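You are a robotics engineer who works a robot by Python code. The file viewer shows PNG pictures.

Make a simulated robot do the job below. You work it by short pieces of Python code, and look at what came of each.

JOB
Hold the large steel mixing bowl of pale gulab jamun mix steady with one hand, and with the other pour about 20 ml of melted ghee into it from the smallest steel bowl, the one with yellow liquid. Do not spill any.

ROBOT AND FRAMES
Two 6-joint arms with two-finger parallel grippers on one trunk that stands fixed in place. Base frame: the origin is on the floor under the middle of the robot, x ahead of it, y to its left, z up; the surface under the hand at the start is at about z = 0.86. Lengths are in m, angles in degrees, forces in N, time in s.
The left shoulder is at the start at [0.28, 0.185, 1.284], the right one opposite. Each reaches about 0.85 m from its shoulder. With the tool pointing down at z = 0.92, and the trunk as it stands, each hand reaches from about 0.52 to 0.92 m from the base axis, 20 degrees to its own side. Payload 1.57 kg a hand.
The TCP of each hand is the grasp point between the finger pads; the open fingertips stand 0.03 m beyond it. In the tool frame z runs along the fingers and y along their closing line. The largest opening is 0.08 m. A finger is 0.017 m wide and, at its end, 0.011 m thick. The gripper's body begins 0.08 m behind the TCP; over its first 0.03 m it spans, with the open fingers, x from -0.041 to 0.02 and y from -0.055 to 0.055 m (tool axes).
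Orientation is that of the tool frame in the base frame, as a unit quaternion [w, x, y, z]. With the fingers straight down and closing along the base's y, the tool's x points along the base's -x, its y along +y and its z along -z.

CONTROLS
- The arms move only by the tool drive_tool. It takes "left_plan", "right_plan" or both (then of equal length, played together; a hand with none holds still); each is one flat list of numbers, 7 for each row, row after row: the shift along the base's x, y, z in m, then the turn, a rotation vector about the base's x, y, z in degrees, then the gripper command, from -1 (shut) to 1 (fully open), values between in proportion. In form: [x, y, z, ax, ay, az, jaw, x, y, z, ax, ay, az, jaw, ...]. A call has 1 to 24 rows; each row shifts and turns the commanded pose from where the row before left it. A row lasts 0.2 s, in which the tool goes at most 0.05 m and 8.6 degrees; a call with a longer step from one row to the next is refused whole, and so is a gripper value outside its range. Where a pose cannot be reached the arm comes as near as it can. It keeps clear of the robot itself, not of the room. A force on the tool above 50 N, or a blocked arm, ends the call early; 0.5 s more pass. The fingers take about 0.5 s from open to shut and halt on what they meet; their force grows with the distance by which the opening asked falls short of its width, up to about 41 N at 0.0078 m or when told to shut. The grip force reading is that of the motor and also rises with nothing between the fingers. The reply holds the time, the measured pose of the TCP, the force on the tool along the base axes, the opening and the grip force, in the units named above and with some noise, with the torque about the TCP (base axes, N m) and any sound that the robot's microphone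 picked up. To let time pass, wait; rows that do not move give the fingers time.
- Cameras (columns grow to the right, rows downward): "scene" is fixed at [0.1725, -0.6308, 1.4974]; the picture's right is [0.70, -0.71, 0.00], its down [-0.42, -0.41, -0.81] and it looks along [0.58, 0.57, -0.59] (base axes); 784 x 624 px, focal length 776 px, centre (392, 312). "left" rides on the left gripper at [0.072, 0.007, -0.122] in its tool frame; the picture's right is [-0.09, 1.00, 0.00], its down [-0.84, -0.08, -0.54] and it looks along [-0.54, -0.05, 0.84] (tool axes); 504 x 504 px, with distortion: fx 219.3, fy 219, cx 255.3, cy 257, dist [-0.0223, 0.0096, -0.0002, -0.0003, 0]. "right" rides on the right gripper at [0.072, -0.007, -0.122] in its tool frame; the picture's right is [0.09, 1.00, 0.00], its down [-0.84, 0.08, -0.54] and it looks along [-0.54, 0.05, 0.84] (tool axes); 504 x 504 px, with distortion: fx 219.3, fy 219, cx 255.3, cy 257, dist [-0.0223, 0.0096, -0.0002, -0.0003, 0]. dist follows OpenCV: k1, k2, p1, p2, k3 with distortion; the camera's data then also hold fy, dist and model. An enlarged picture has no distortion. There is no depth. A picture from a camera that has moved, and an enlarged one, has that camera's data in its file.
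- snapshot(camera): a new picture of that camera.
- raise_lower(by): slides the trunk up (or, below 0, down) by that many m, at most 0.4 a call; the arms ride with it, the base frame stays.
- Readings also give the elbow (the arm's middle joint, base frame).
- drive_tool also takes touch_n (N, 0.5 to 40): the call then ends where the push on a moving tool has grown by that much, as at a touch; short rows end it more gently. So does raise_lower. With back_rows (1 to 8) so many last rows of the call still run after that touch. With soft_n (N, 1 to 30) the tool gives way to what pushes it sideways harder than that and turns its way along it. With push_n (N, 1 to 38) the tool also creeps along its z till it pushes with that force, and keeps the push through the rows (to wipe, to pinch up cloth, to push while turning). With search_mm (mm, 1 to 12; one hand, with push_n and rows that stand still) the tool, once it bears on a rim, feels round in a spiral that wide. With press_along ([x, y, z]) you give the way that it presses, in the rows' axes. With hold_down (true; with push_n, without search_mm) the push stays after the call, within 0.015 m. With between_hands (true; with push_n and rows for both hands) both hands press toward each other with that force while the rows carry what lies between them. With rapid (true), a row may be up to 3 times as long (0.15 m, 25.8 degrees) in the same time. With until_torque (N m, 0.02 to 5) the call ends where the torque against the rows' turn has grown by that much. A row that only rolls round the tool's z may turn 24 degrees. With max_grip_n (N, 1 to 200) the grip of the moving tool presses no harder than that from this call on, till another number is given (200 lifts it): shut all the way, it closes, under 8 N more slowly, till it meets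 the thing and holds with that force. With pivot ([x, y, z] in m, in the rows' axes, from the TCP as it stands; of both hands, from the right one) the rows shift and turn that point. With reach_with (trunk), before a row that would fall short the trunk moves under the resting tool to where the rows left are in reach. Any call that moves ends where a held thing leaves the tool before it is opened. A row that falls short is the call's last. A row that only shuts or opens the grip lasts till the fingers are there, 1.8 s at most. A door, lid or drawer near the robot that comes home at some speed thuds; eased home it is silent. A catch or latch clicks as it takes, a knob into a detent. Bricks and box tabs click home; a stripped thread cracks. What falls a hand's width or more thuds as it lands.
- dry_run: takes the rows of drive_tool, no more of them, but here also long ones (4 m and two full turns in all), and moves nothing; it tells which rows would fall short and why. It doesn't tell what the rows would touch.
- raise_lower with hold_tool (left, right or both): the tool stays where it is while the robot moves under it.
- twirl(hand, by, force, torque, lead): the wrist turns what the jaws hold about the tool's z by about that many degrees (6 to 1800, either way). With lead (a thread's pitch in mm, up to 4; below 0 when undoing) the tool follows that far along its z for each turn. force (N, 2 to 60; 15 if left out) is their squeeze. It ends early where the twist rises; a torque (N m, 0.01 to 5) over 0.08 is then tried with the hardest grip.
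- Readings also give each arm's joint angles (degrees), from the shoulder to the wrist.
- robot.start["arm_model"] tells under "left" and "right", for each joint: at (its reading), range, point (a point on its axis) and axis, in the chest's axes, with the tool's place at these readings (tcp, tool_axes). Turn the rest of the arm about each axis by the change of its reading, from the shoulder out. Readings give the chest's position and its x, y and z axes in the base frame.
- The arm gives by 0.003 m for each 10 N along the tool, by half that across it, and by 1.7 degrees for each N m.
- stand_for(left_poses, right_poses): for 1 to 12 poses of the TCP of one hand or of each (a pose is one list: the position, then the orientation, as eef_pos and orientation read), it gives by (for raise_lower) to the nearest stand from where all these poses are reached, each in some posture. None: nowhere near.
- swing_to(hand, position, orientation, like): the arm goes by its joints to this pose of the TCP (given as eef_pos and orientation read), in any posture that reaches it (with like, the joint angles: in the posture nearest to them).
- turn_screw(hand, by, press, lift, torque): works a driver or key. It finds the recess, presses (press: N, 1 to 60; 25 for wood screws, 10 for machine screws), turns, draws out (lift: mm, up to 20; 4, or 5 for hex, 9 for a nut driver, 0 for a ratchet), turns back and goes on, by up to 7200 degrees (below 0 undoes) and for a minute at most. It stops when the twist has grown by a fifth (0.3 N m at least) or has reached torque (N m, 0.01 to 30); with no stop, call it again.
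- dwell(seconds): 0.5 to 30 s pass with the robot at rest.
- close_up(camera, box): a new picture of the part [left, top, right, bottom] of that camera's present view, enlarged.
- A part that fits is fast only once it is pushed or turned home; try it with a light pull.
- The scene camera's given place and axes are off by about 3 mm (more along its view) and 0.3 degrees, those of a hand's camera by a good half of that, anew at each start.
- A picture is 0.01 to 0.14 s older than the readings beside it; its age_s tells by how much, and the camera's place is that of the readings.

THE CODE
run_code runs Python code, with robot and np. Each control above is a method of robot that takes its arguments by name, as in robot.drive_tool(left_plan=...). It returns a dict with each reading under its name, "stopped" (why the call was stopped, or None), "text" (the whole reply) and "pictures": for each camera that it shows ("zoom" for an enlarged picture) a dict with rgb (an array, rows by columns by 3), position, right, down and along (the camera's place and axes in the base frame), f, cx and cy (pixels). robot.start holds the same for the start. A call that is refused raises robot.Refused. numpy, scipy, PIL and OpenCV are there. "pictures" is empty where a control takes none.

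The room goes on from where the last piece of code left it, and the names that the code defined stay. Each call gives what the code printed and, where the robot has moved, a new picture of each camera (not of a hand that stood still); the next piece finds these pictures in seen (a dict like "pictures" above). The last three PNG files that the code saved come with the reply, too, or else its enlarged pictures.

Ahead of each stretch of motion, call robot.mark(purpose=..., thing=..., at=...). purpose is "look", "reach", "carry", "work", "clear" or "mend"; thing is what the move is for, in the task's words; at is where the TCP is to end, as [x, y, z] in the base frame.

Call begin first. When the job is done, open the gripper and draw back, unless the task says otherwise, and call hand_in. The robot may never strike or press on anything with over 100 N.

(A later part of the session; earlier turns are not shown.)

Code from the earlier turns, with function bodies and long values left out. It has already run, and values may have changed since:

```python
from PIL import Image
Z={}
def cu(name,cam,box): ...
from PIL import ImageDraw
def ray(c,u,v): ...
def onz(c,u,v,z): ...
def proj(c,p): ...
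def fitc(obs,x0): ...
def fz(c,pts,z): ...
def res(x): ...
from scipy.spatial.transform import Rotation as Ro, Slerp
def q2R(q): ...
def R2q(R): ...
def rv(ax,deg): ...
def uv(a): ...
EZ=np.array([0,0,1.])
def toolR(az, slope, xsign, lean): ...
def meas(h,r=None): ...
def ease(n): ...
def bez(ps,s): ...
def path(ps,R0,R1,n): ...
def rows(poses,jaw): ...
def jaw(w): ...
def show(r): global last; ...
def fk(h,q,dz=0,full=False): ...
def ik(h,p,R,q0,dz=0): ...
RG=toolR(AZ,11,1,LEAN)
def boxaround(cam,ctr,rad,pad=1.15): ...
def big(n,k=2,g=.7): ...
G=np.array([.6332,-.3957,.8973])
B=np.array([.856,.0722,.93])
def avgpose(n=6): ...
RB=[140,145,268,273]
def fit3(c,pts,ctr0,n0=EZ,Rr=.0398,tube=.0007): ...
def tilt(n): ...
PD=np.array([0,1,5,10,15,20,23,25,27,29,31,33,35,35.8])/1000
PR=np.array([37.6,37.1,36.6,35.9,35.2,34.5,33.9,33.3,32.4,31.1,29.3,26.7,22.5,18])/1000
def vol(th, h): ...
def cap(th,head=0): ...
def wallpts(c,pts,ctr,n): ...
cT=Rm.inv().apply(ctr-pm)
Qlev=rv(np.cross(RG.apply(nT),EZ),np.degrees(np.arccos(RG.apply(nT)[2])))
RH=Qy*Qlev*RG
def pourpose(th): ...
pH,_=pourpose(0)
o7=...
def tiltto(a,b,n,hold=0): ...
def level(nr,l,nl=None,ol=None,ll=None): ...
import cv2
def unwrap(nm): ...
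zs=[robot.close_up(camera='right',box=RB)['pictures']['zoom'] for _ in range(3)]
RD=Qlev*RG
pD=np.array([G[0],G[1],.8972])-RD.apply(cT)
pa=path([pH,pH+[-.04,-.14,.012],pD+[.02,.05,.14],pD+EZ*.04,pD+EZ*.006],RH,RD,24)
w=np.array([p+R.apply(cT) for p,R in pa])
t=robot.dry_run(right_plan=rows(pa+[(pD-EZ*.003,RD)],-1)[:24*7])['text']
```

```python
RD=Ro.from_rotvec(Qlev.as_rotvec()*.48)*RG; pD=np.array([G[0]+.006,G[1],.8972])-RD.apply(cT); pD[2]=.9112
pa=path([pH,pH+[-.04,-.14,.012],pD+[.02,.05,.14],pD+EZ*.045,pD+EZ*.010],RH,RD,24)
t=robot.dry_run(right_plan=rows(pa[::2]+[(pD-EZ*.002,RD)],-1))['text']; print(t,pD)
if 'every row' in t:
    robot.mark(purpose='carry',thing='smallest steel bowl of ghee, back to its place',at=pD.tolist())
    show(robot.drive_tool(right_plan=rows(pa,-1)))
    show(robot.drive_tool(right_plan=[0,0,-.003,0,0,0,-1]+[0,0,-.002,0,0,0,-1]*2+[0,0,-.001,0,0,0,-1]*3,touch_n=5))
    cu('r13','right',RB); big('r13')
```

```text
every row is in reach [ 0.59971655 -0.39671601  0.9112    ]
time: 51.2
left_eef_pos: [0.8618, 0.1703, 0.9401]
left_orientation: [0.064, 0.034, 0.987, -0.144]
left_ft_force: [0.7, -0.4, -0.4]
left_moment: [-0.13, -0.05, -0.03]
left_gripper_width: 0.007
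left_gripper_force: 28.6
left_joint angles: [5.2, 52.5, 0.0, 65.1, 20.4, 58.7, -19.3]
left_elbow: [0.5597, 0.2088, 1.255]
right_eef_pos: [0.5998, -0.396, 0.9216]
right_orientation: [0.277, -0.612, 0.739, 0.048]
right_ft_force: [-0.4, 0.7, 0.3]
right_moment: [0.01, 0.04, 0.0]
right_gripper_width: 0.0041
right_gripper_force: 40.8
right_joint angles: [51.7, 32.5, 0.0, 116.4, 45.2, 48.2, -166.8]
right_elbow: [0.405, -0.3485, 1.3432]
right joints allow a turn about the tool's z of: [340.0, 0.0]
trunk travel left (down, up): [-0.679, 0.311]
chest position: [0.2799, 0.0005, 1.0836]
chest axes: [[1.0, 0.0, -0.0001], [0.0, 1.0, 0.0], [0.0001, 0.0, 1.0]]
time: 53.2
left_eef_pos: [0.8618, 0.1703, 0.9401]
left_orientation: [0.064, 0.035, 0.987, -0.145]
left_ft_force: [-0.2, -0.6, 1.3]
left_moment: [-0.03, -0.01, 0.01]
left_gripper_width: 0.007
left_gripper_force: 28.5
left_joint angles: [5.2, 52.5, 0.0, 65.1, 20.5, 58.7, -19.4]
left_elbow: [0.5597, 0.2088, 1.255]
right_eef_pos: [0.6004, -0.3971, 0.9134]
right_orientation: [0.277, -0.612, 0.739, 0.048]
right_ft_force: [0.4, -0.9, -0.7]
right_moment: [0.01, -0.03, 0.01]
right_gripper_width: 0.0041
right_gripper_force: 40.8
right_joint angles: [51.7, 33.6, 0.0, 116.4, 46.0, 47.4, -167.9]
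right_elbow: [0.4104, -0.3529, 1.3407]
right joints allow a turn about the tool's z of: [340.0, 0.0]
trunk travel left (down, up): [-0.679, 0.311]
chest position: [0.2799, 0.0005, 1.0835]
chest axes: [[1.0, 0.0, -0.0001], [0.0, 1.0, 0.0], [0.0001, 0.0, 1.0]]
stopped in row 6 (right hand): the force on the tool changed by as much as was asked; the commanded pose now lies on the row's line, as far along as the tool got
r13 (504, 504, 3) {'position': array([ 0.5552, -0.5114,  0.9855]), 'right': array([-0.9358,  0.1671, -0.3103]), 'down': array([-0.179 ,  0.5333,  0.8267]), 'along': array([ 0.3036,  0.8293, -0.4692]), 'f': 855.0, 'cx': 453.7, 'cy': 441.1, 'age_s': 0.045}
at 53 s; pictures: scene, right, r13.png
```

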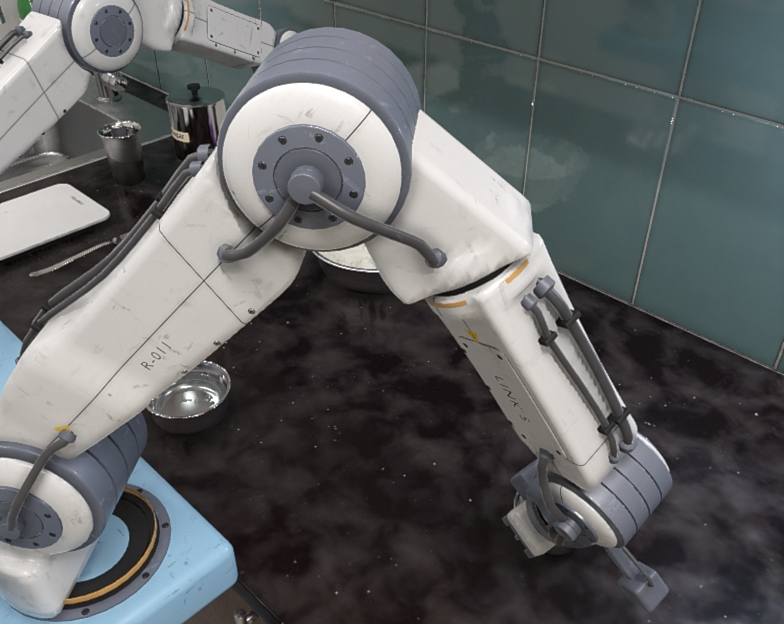

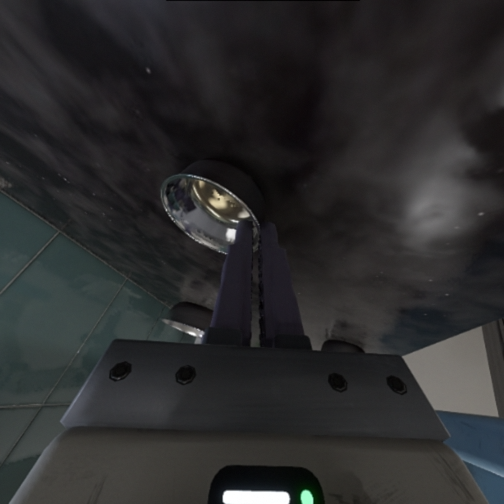

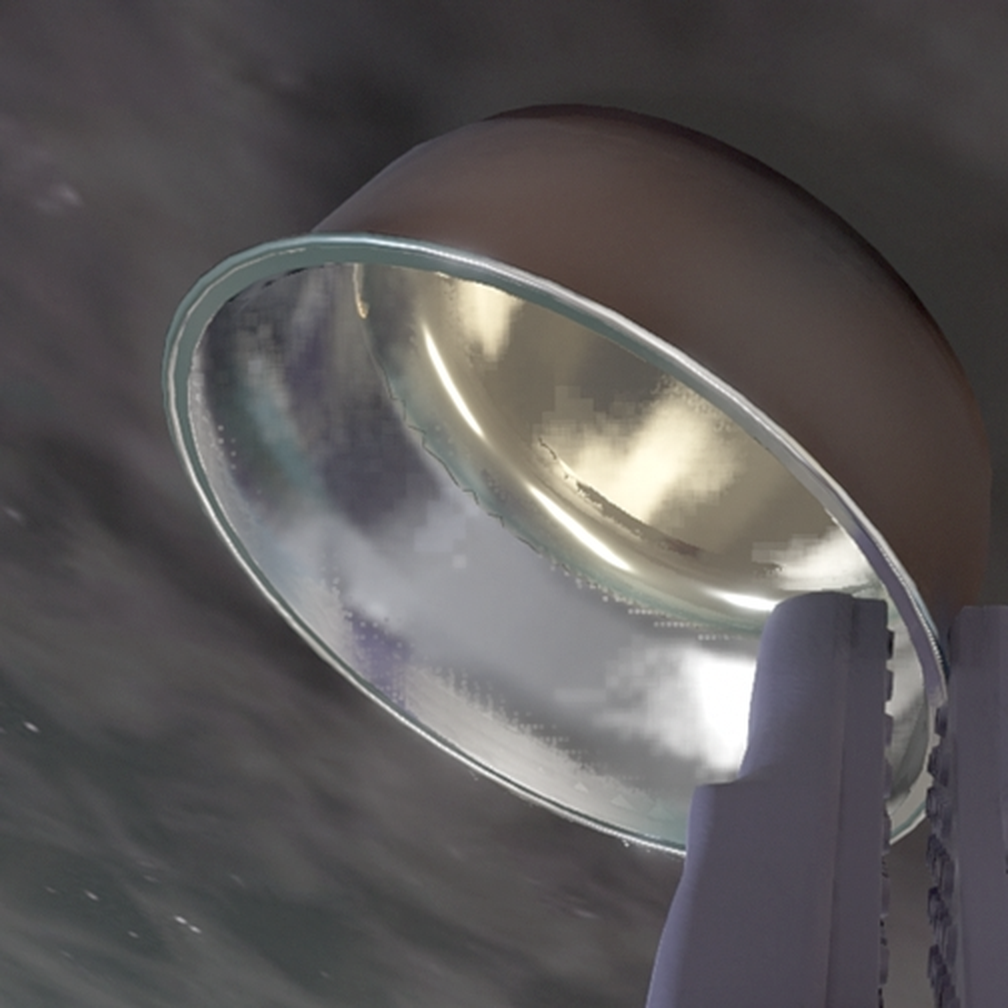

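```python
pr,Rr=meas('right'); pl,Rl=meas('left')
eR=pr-Rr.apply([0,0,.07])+[0,.02,.06]; eL=pl-Rl.apply([0,0,.07])+[-.10,0,.04]
n=12
paR=[(pr,Rr)]*3+path([pr,pr-Rr.apply([0,0,.05]),pr-Rr.apply([0,0,.08]),eR],Rr,Rr,n)
paL=[(pl,Rl)]*3+path([pl,pl-Rl.apply([0,0,.06]),pl-Rl.apply([0,0,.10]),eL],Rl,Rl,n)
jw=[jaw(.014),jaw(.026),jaw(.026)]+[jaw(.026)]*6+list(np.linspace(jaw(.036),1,5))+[1]
t=robot.dry_run(left_plan=rows(paL,jw),right_plan=rows(paR,jw))['text']; print(t)
if 'every row' in t:
    robot.mark(purpose='clear',thing='ghee bowl and large mixing bowl',at=eR.tolist())
    show(robot.drive_tool(left_plan=rows(paL,jw),right_plan=rows(paR,jw)))
    cu('s14','scene',[270,170,480,340]); cu('r14','right',boxaround('right',G,.04,1.8)); big('r14'); cu('l14','left',boxaround('left',B,.1,1.3)); big('l14')
```

```text
every row is in reach
time: 57.1
left_eef_pos: [0.7528, 0.1906, 1.0464]
left_orientation: [0.066, 0.034, 0.987, -0.143]
left_ft_force: [-0.9, -0.6, -0.1]
left_moment: [-0.01, 0.0, -0.03]
left_gripper_width: 0.08
left_gripper_force: 0.0
left_joint angles: [8.9, 26.2, 0.0, 91.6, 20.5, 59.4, -22.8]
left_elbow: [0.4555, 0.214, 1.3642]
right_eef_pos: [0.5759, -0.4066, 1.0334]
right_orientation: [0.277, -0.61, 0.741, 0.049]
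right_ft_force: [0.6, 0.1, -0.2]
right_moment: [0.0, -0.02, 0.04]
right_gripper_width: 0.0801
right_gripper_force: 0.1
right_joint angles: [55.2, 18.2, 0.0, 112.4, 35.5, 63.5, -154.5]
right_elbow: [0.3567, -0.299, 1.3844]
left joints allow a turn about the tool's z of: [150.0, -190.0]
right joints allow a turn about the tool's z of: [320.0, -10.0]
trunk travel left (down, up): [-0.679, 0.311]
chest position: [0.2799, 0.0005, 1.0836]
chest axes: [[1.0, 0.0, -0.0001], [0.0, 1.0, 0.0], [0.0001, 0.0, 1.0]]
s14 (624, 784, 3) {'position': array([ 0.1725, -0.6308,  1.4974]), 'right': array([ 0.7031, -0.7111,  0.    ]), 'down': array([-0.417 , -0.4123, -0.81  ]), 'along': array([ 0.576 ,  0.5695, -0.5864]), 'f': 2848.8, 'cx': 454.4, 'cy': 521.2, 'age_s': 0.088}
r14 (504, 504, 3) {'position': array([ 0.5327, -0.521 ,  1.1052]), 'right': array([-0.9362,  0.1678, -0.309 ]), 'down': array([-0.1775,  0.5331,  0.8273]), 'along': array([ 0.3035,  0.8293, -0.4693]), 'f': 724.1, 'cx': 269.4, 'cy': 672.6, 'age_s': 0.045}
l14 (504, 504, 3) {'position': array([0.6682, 0.2353, 1.1504]), 'right': array([ 0.1763,  0.9483, -0.2637]), 'down': array([0.7556, 0.0413, 0.6537]), 'along': array([ 0.6308, -0.3145, -0.7094]), 'f': 641.2, 'cx': 369.4, 'cy': 311.1, 'age_s': 0.041}
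at 57 s; pictures: scene, right, left, s14.png, r14.png, l14.png
```

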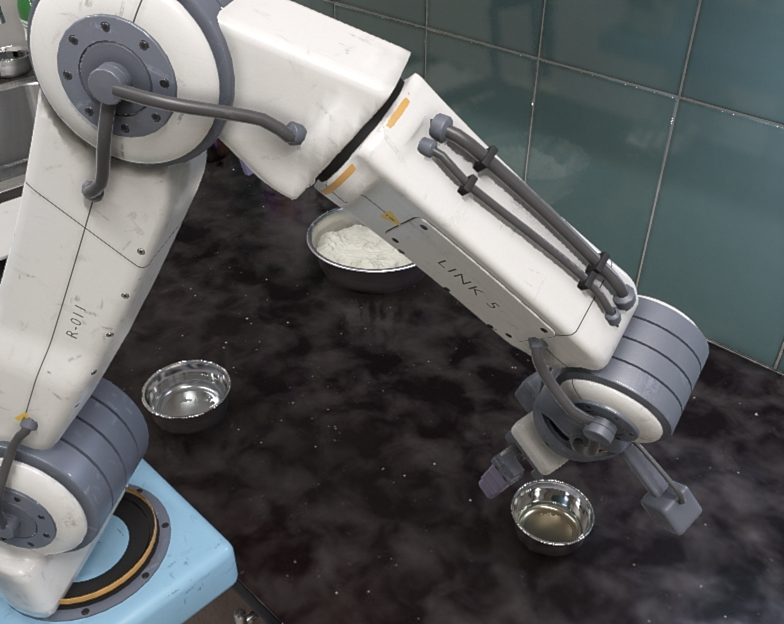

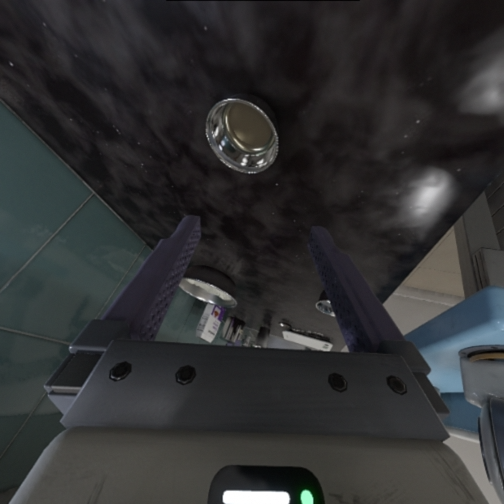

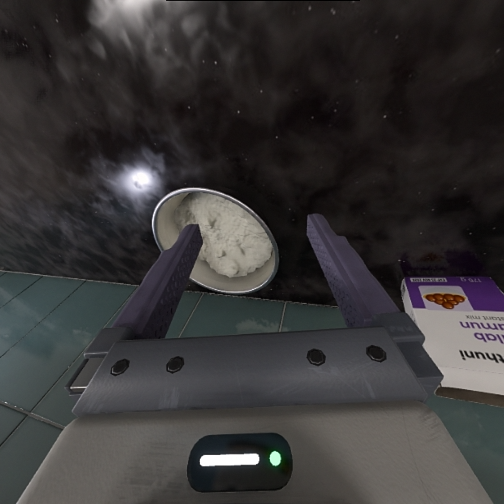

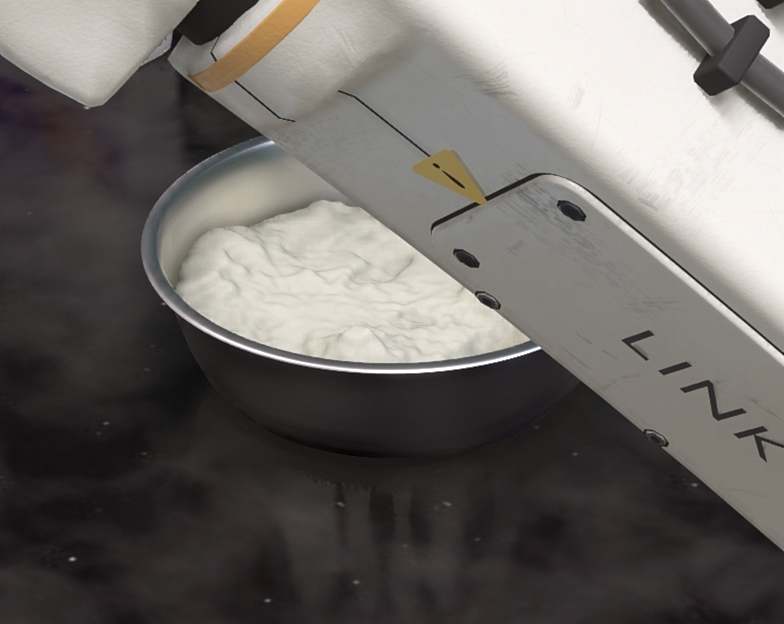

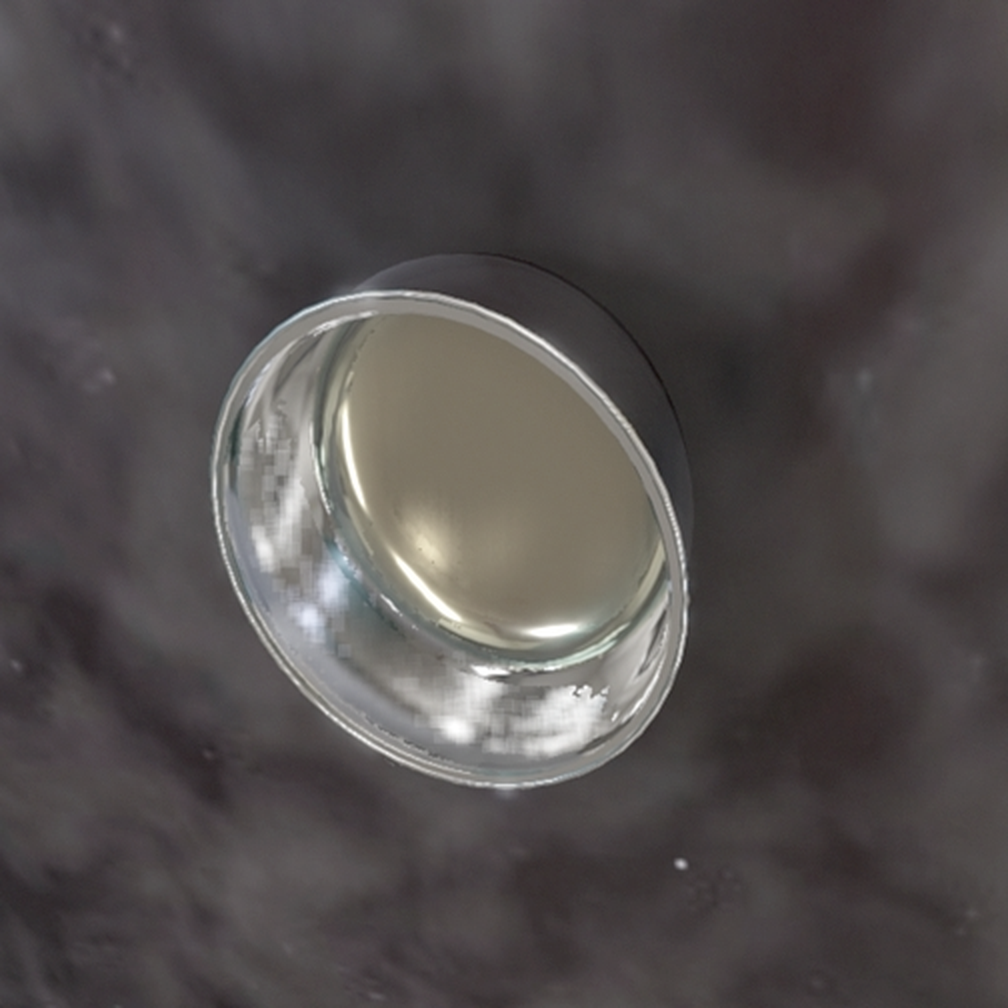

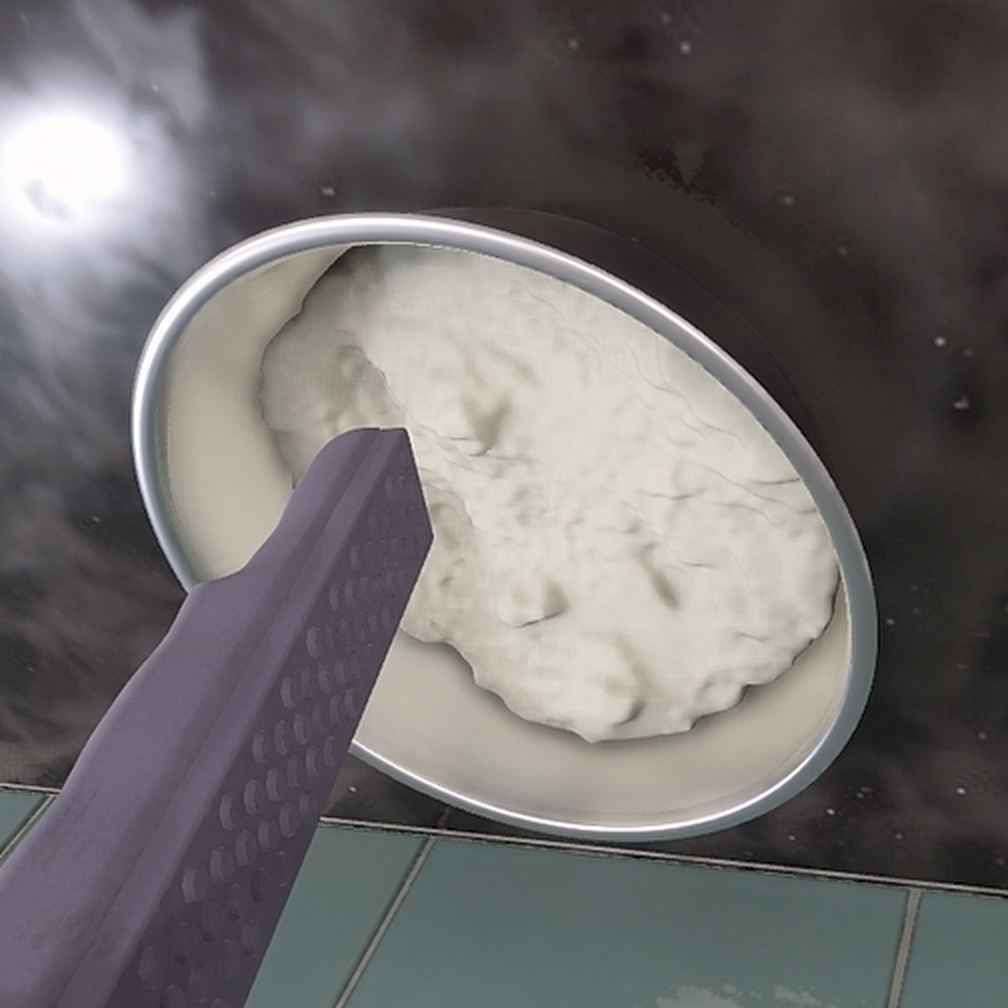

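```python
cu('r15','right',[190,160,310,300]); big('r15',1)
cu('s16','scene',[350,280,560,500])
cu('s15','scene',[496,474,610,565]); big('s15',2,.55);
```

```text
r15 (504, 504, 3) {'position': array([ 0.5327, -0.521 ,  1.1052]), 'right': array([-0.9362,  0.1678, -0.309 ]), 'down': array([-0.1775,  0.5331,  0.8273]), 'along': array([ 0.3035,  0.8293, -0.4693]), 'f': 785.0, 'cx': 271.0, 'cy': 349.3, 'age_s': 0.045}
s16 (624, 784, 3) {'position': array([ 0.1725, -0.6308,  1.4974]), 'right': array([ 0.7031, -0.7111,  0.    ]), 'down': array([-0.417 , -0.4123, -0.81  ]), 'along': array([ 0.576 ,  0.5695, -0.5864]), 'f': 2201.4, 'cx': 213.3, 'cy': 90.8, 'age_s': 0.088}
s15 (624, 784, 3) {'position': array([ 0.1725, -0.6308,  1.4974]), 'right': array([ 0.7031, -0.7111,  0.    ]), 'down': array([-0.417 , -0.4123, -0.81  ]), 'along': array([ 0.576 ,  0.5695, -0.5864]), 'f': 5322.0, 'cx': -712.0, 'cy': -1110.9, 'age_s': 0.088}
at 57 s; pictures: r15.png, s16.png, s15.png
```

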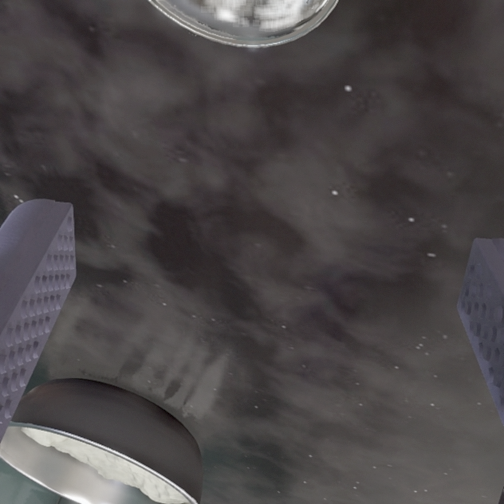

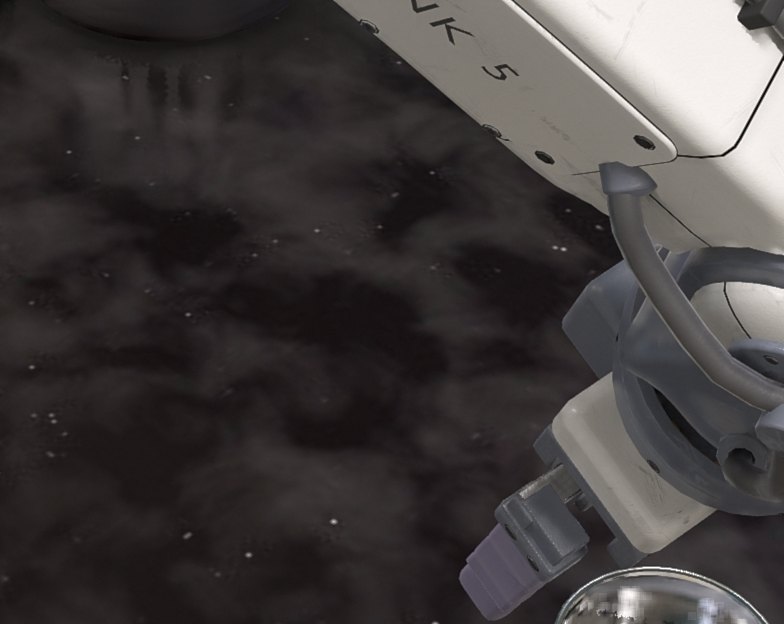

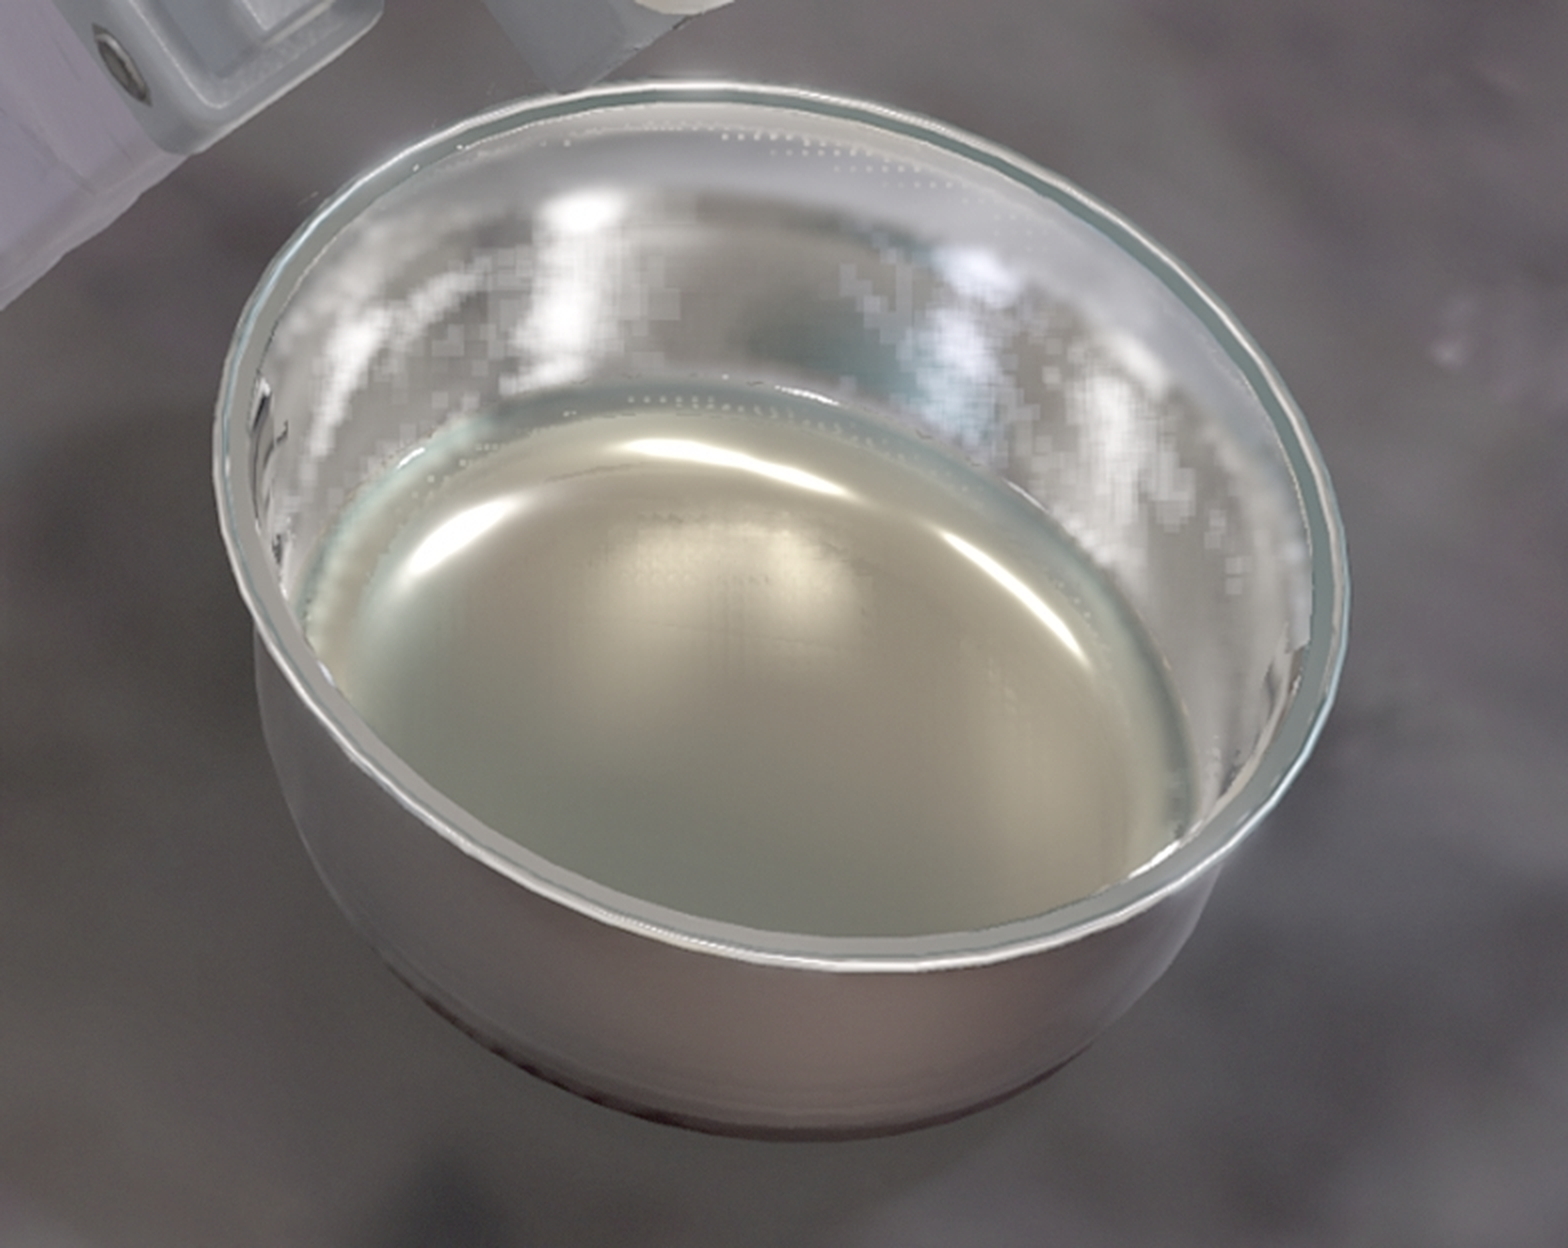

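Request:
hand_in()

```text
Handed in.
```

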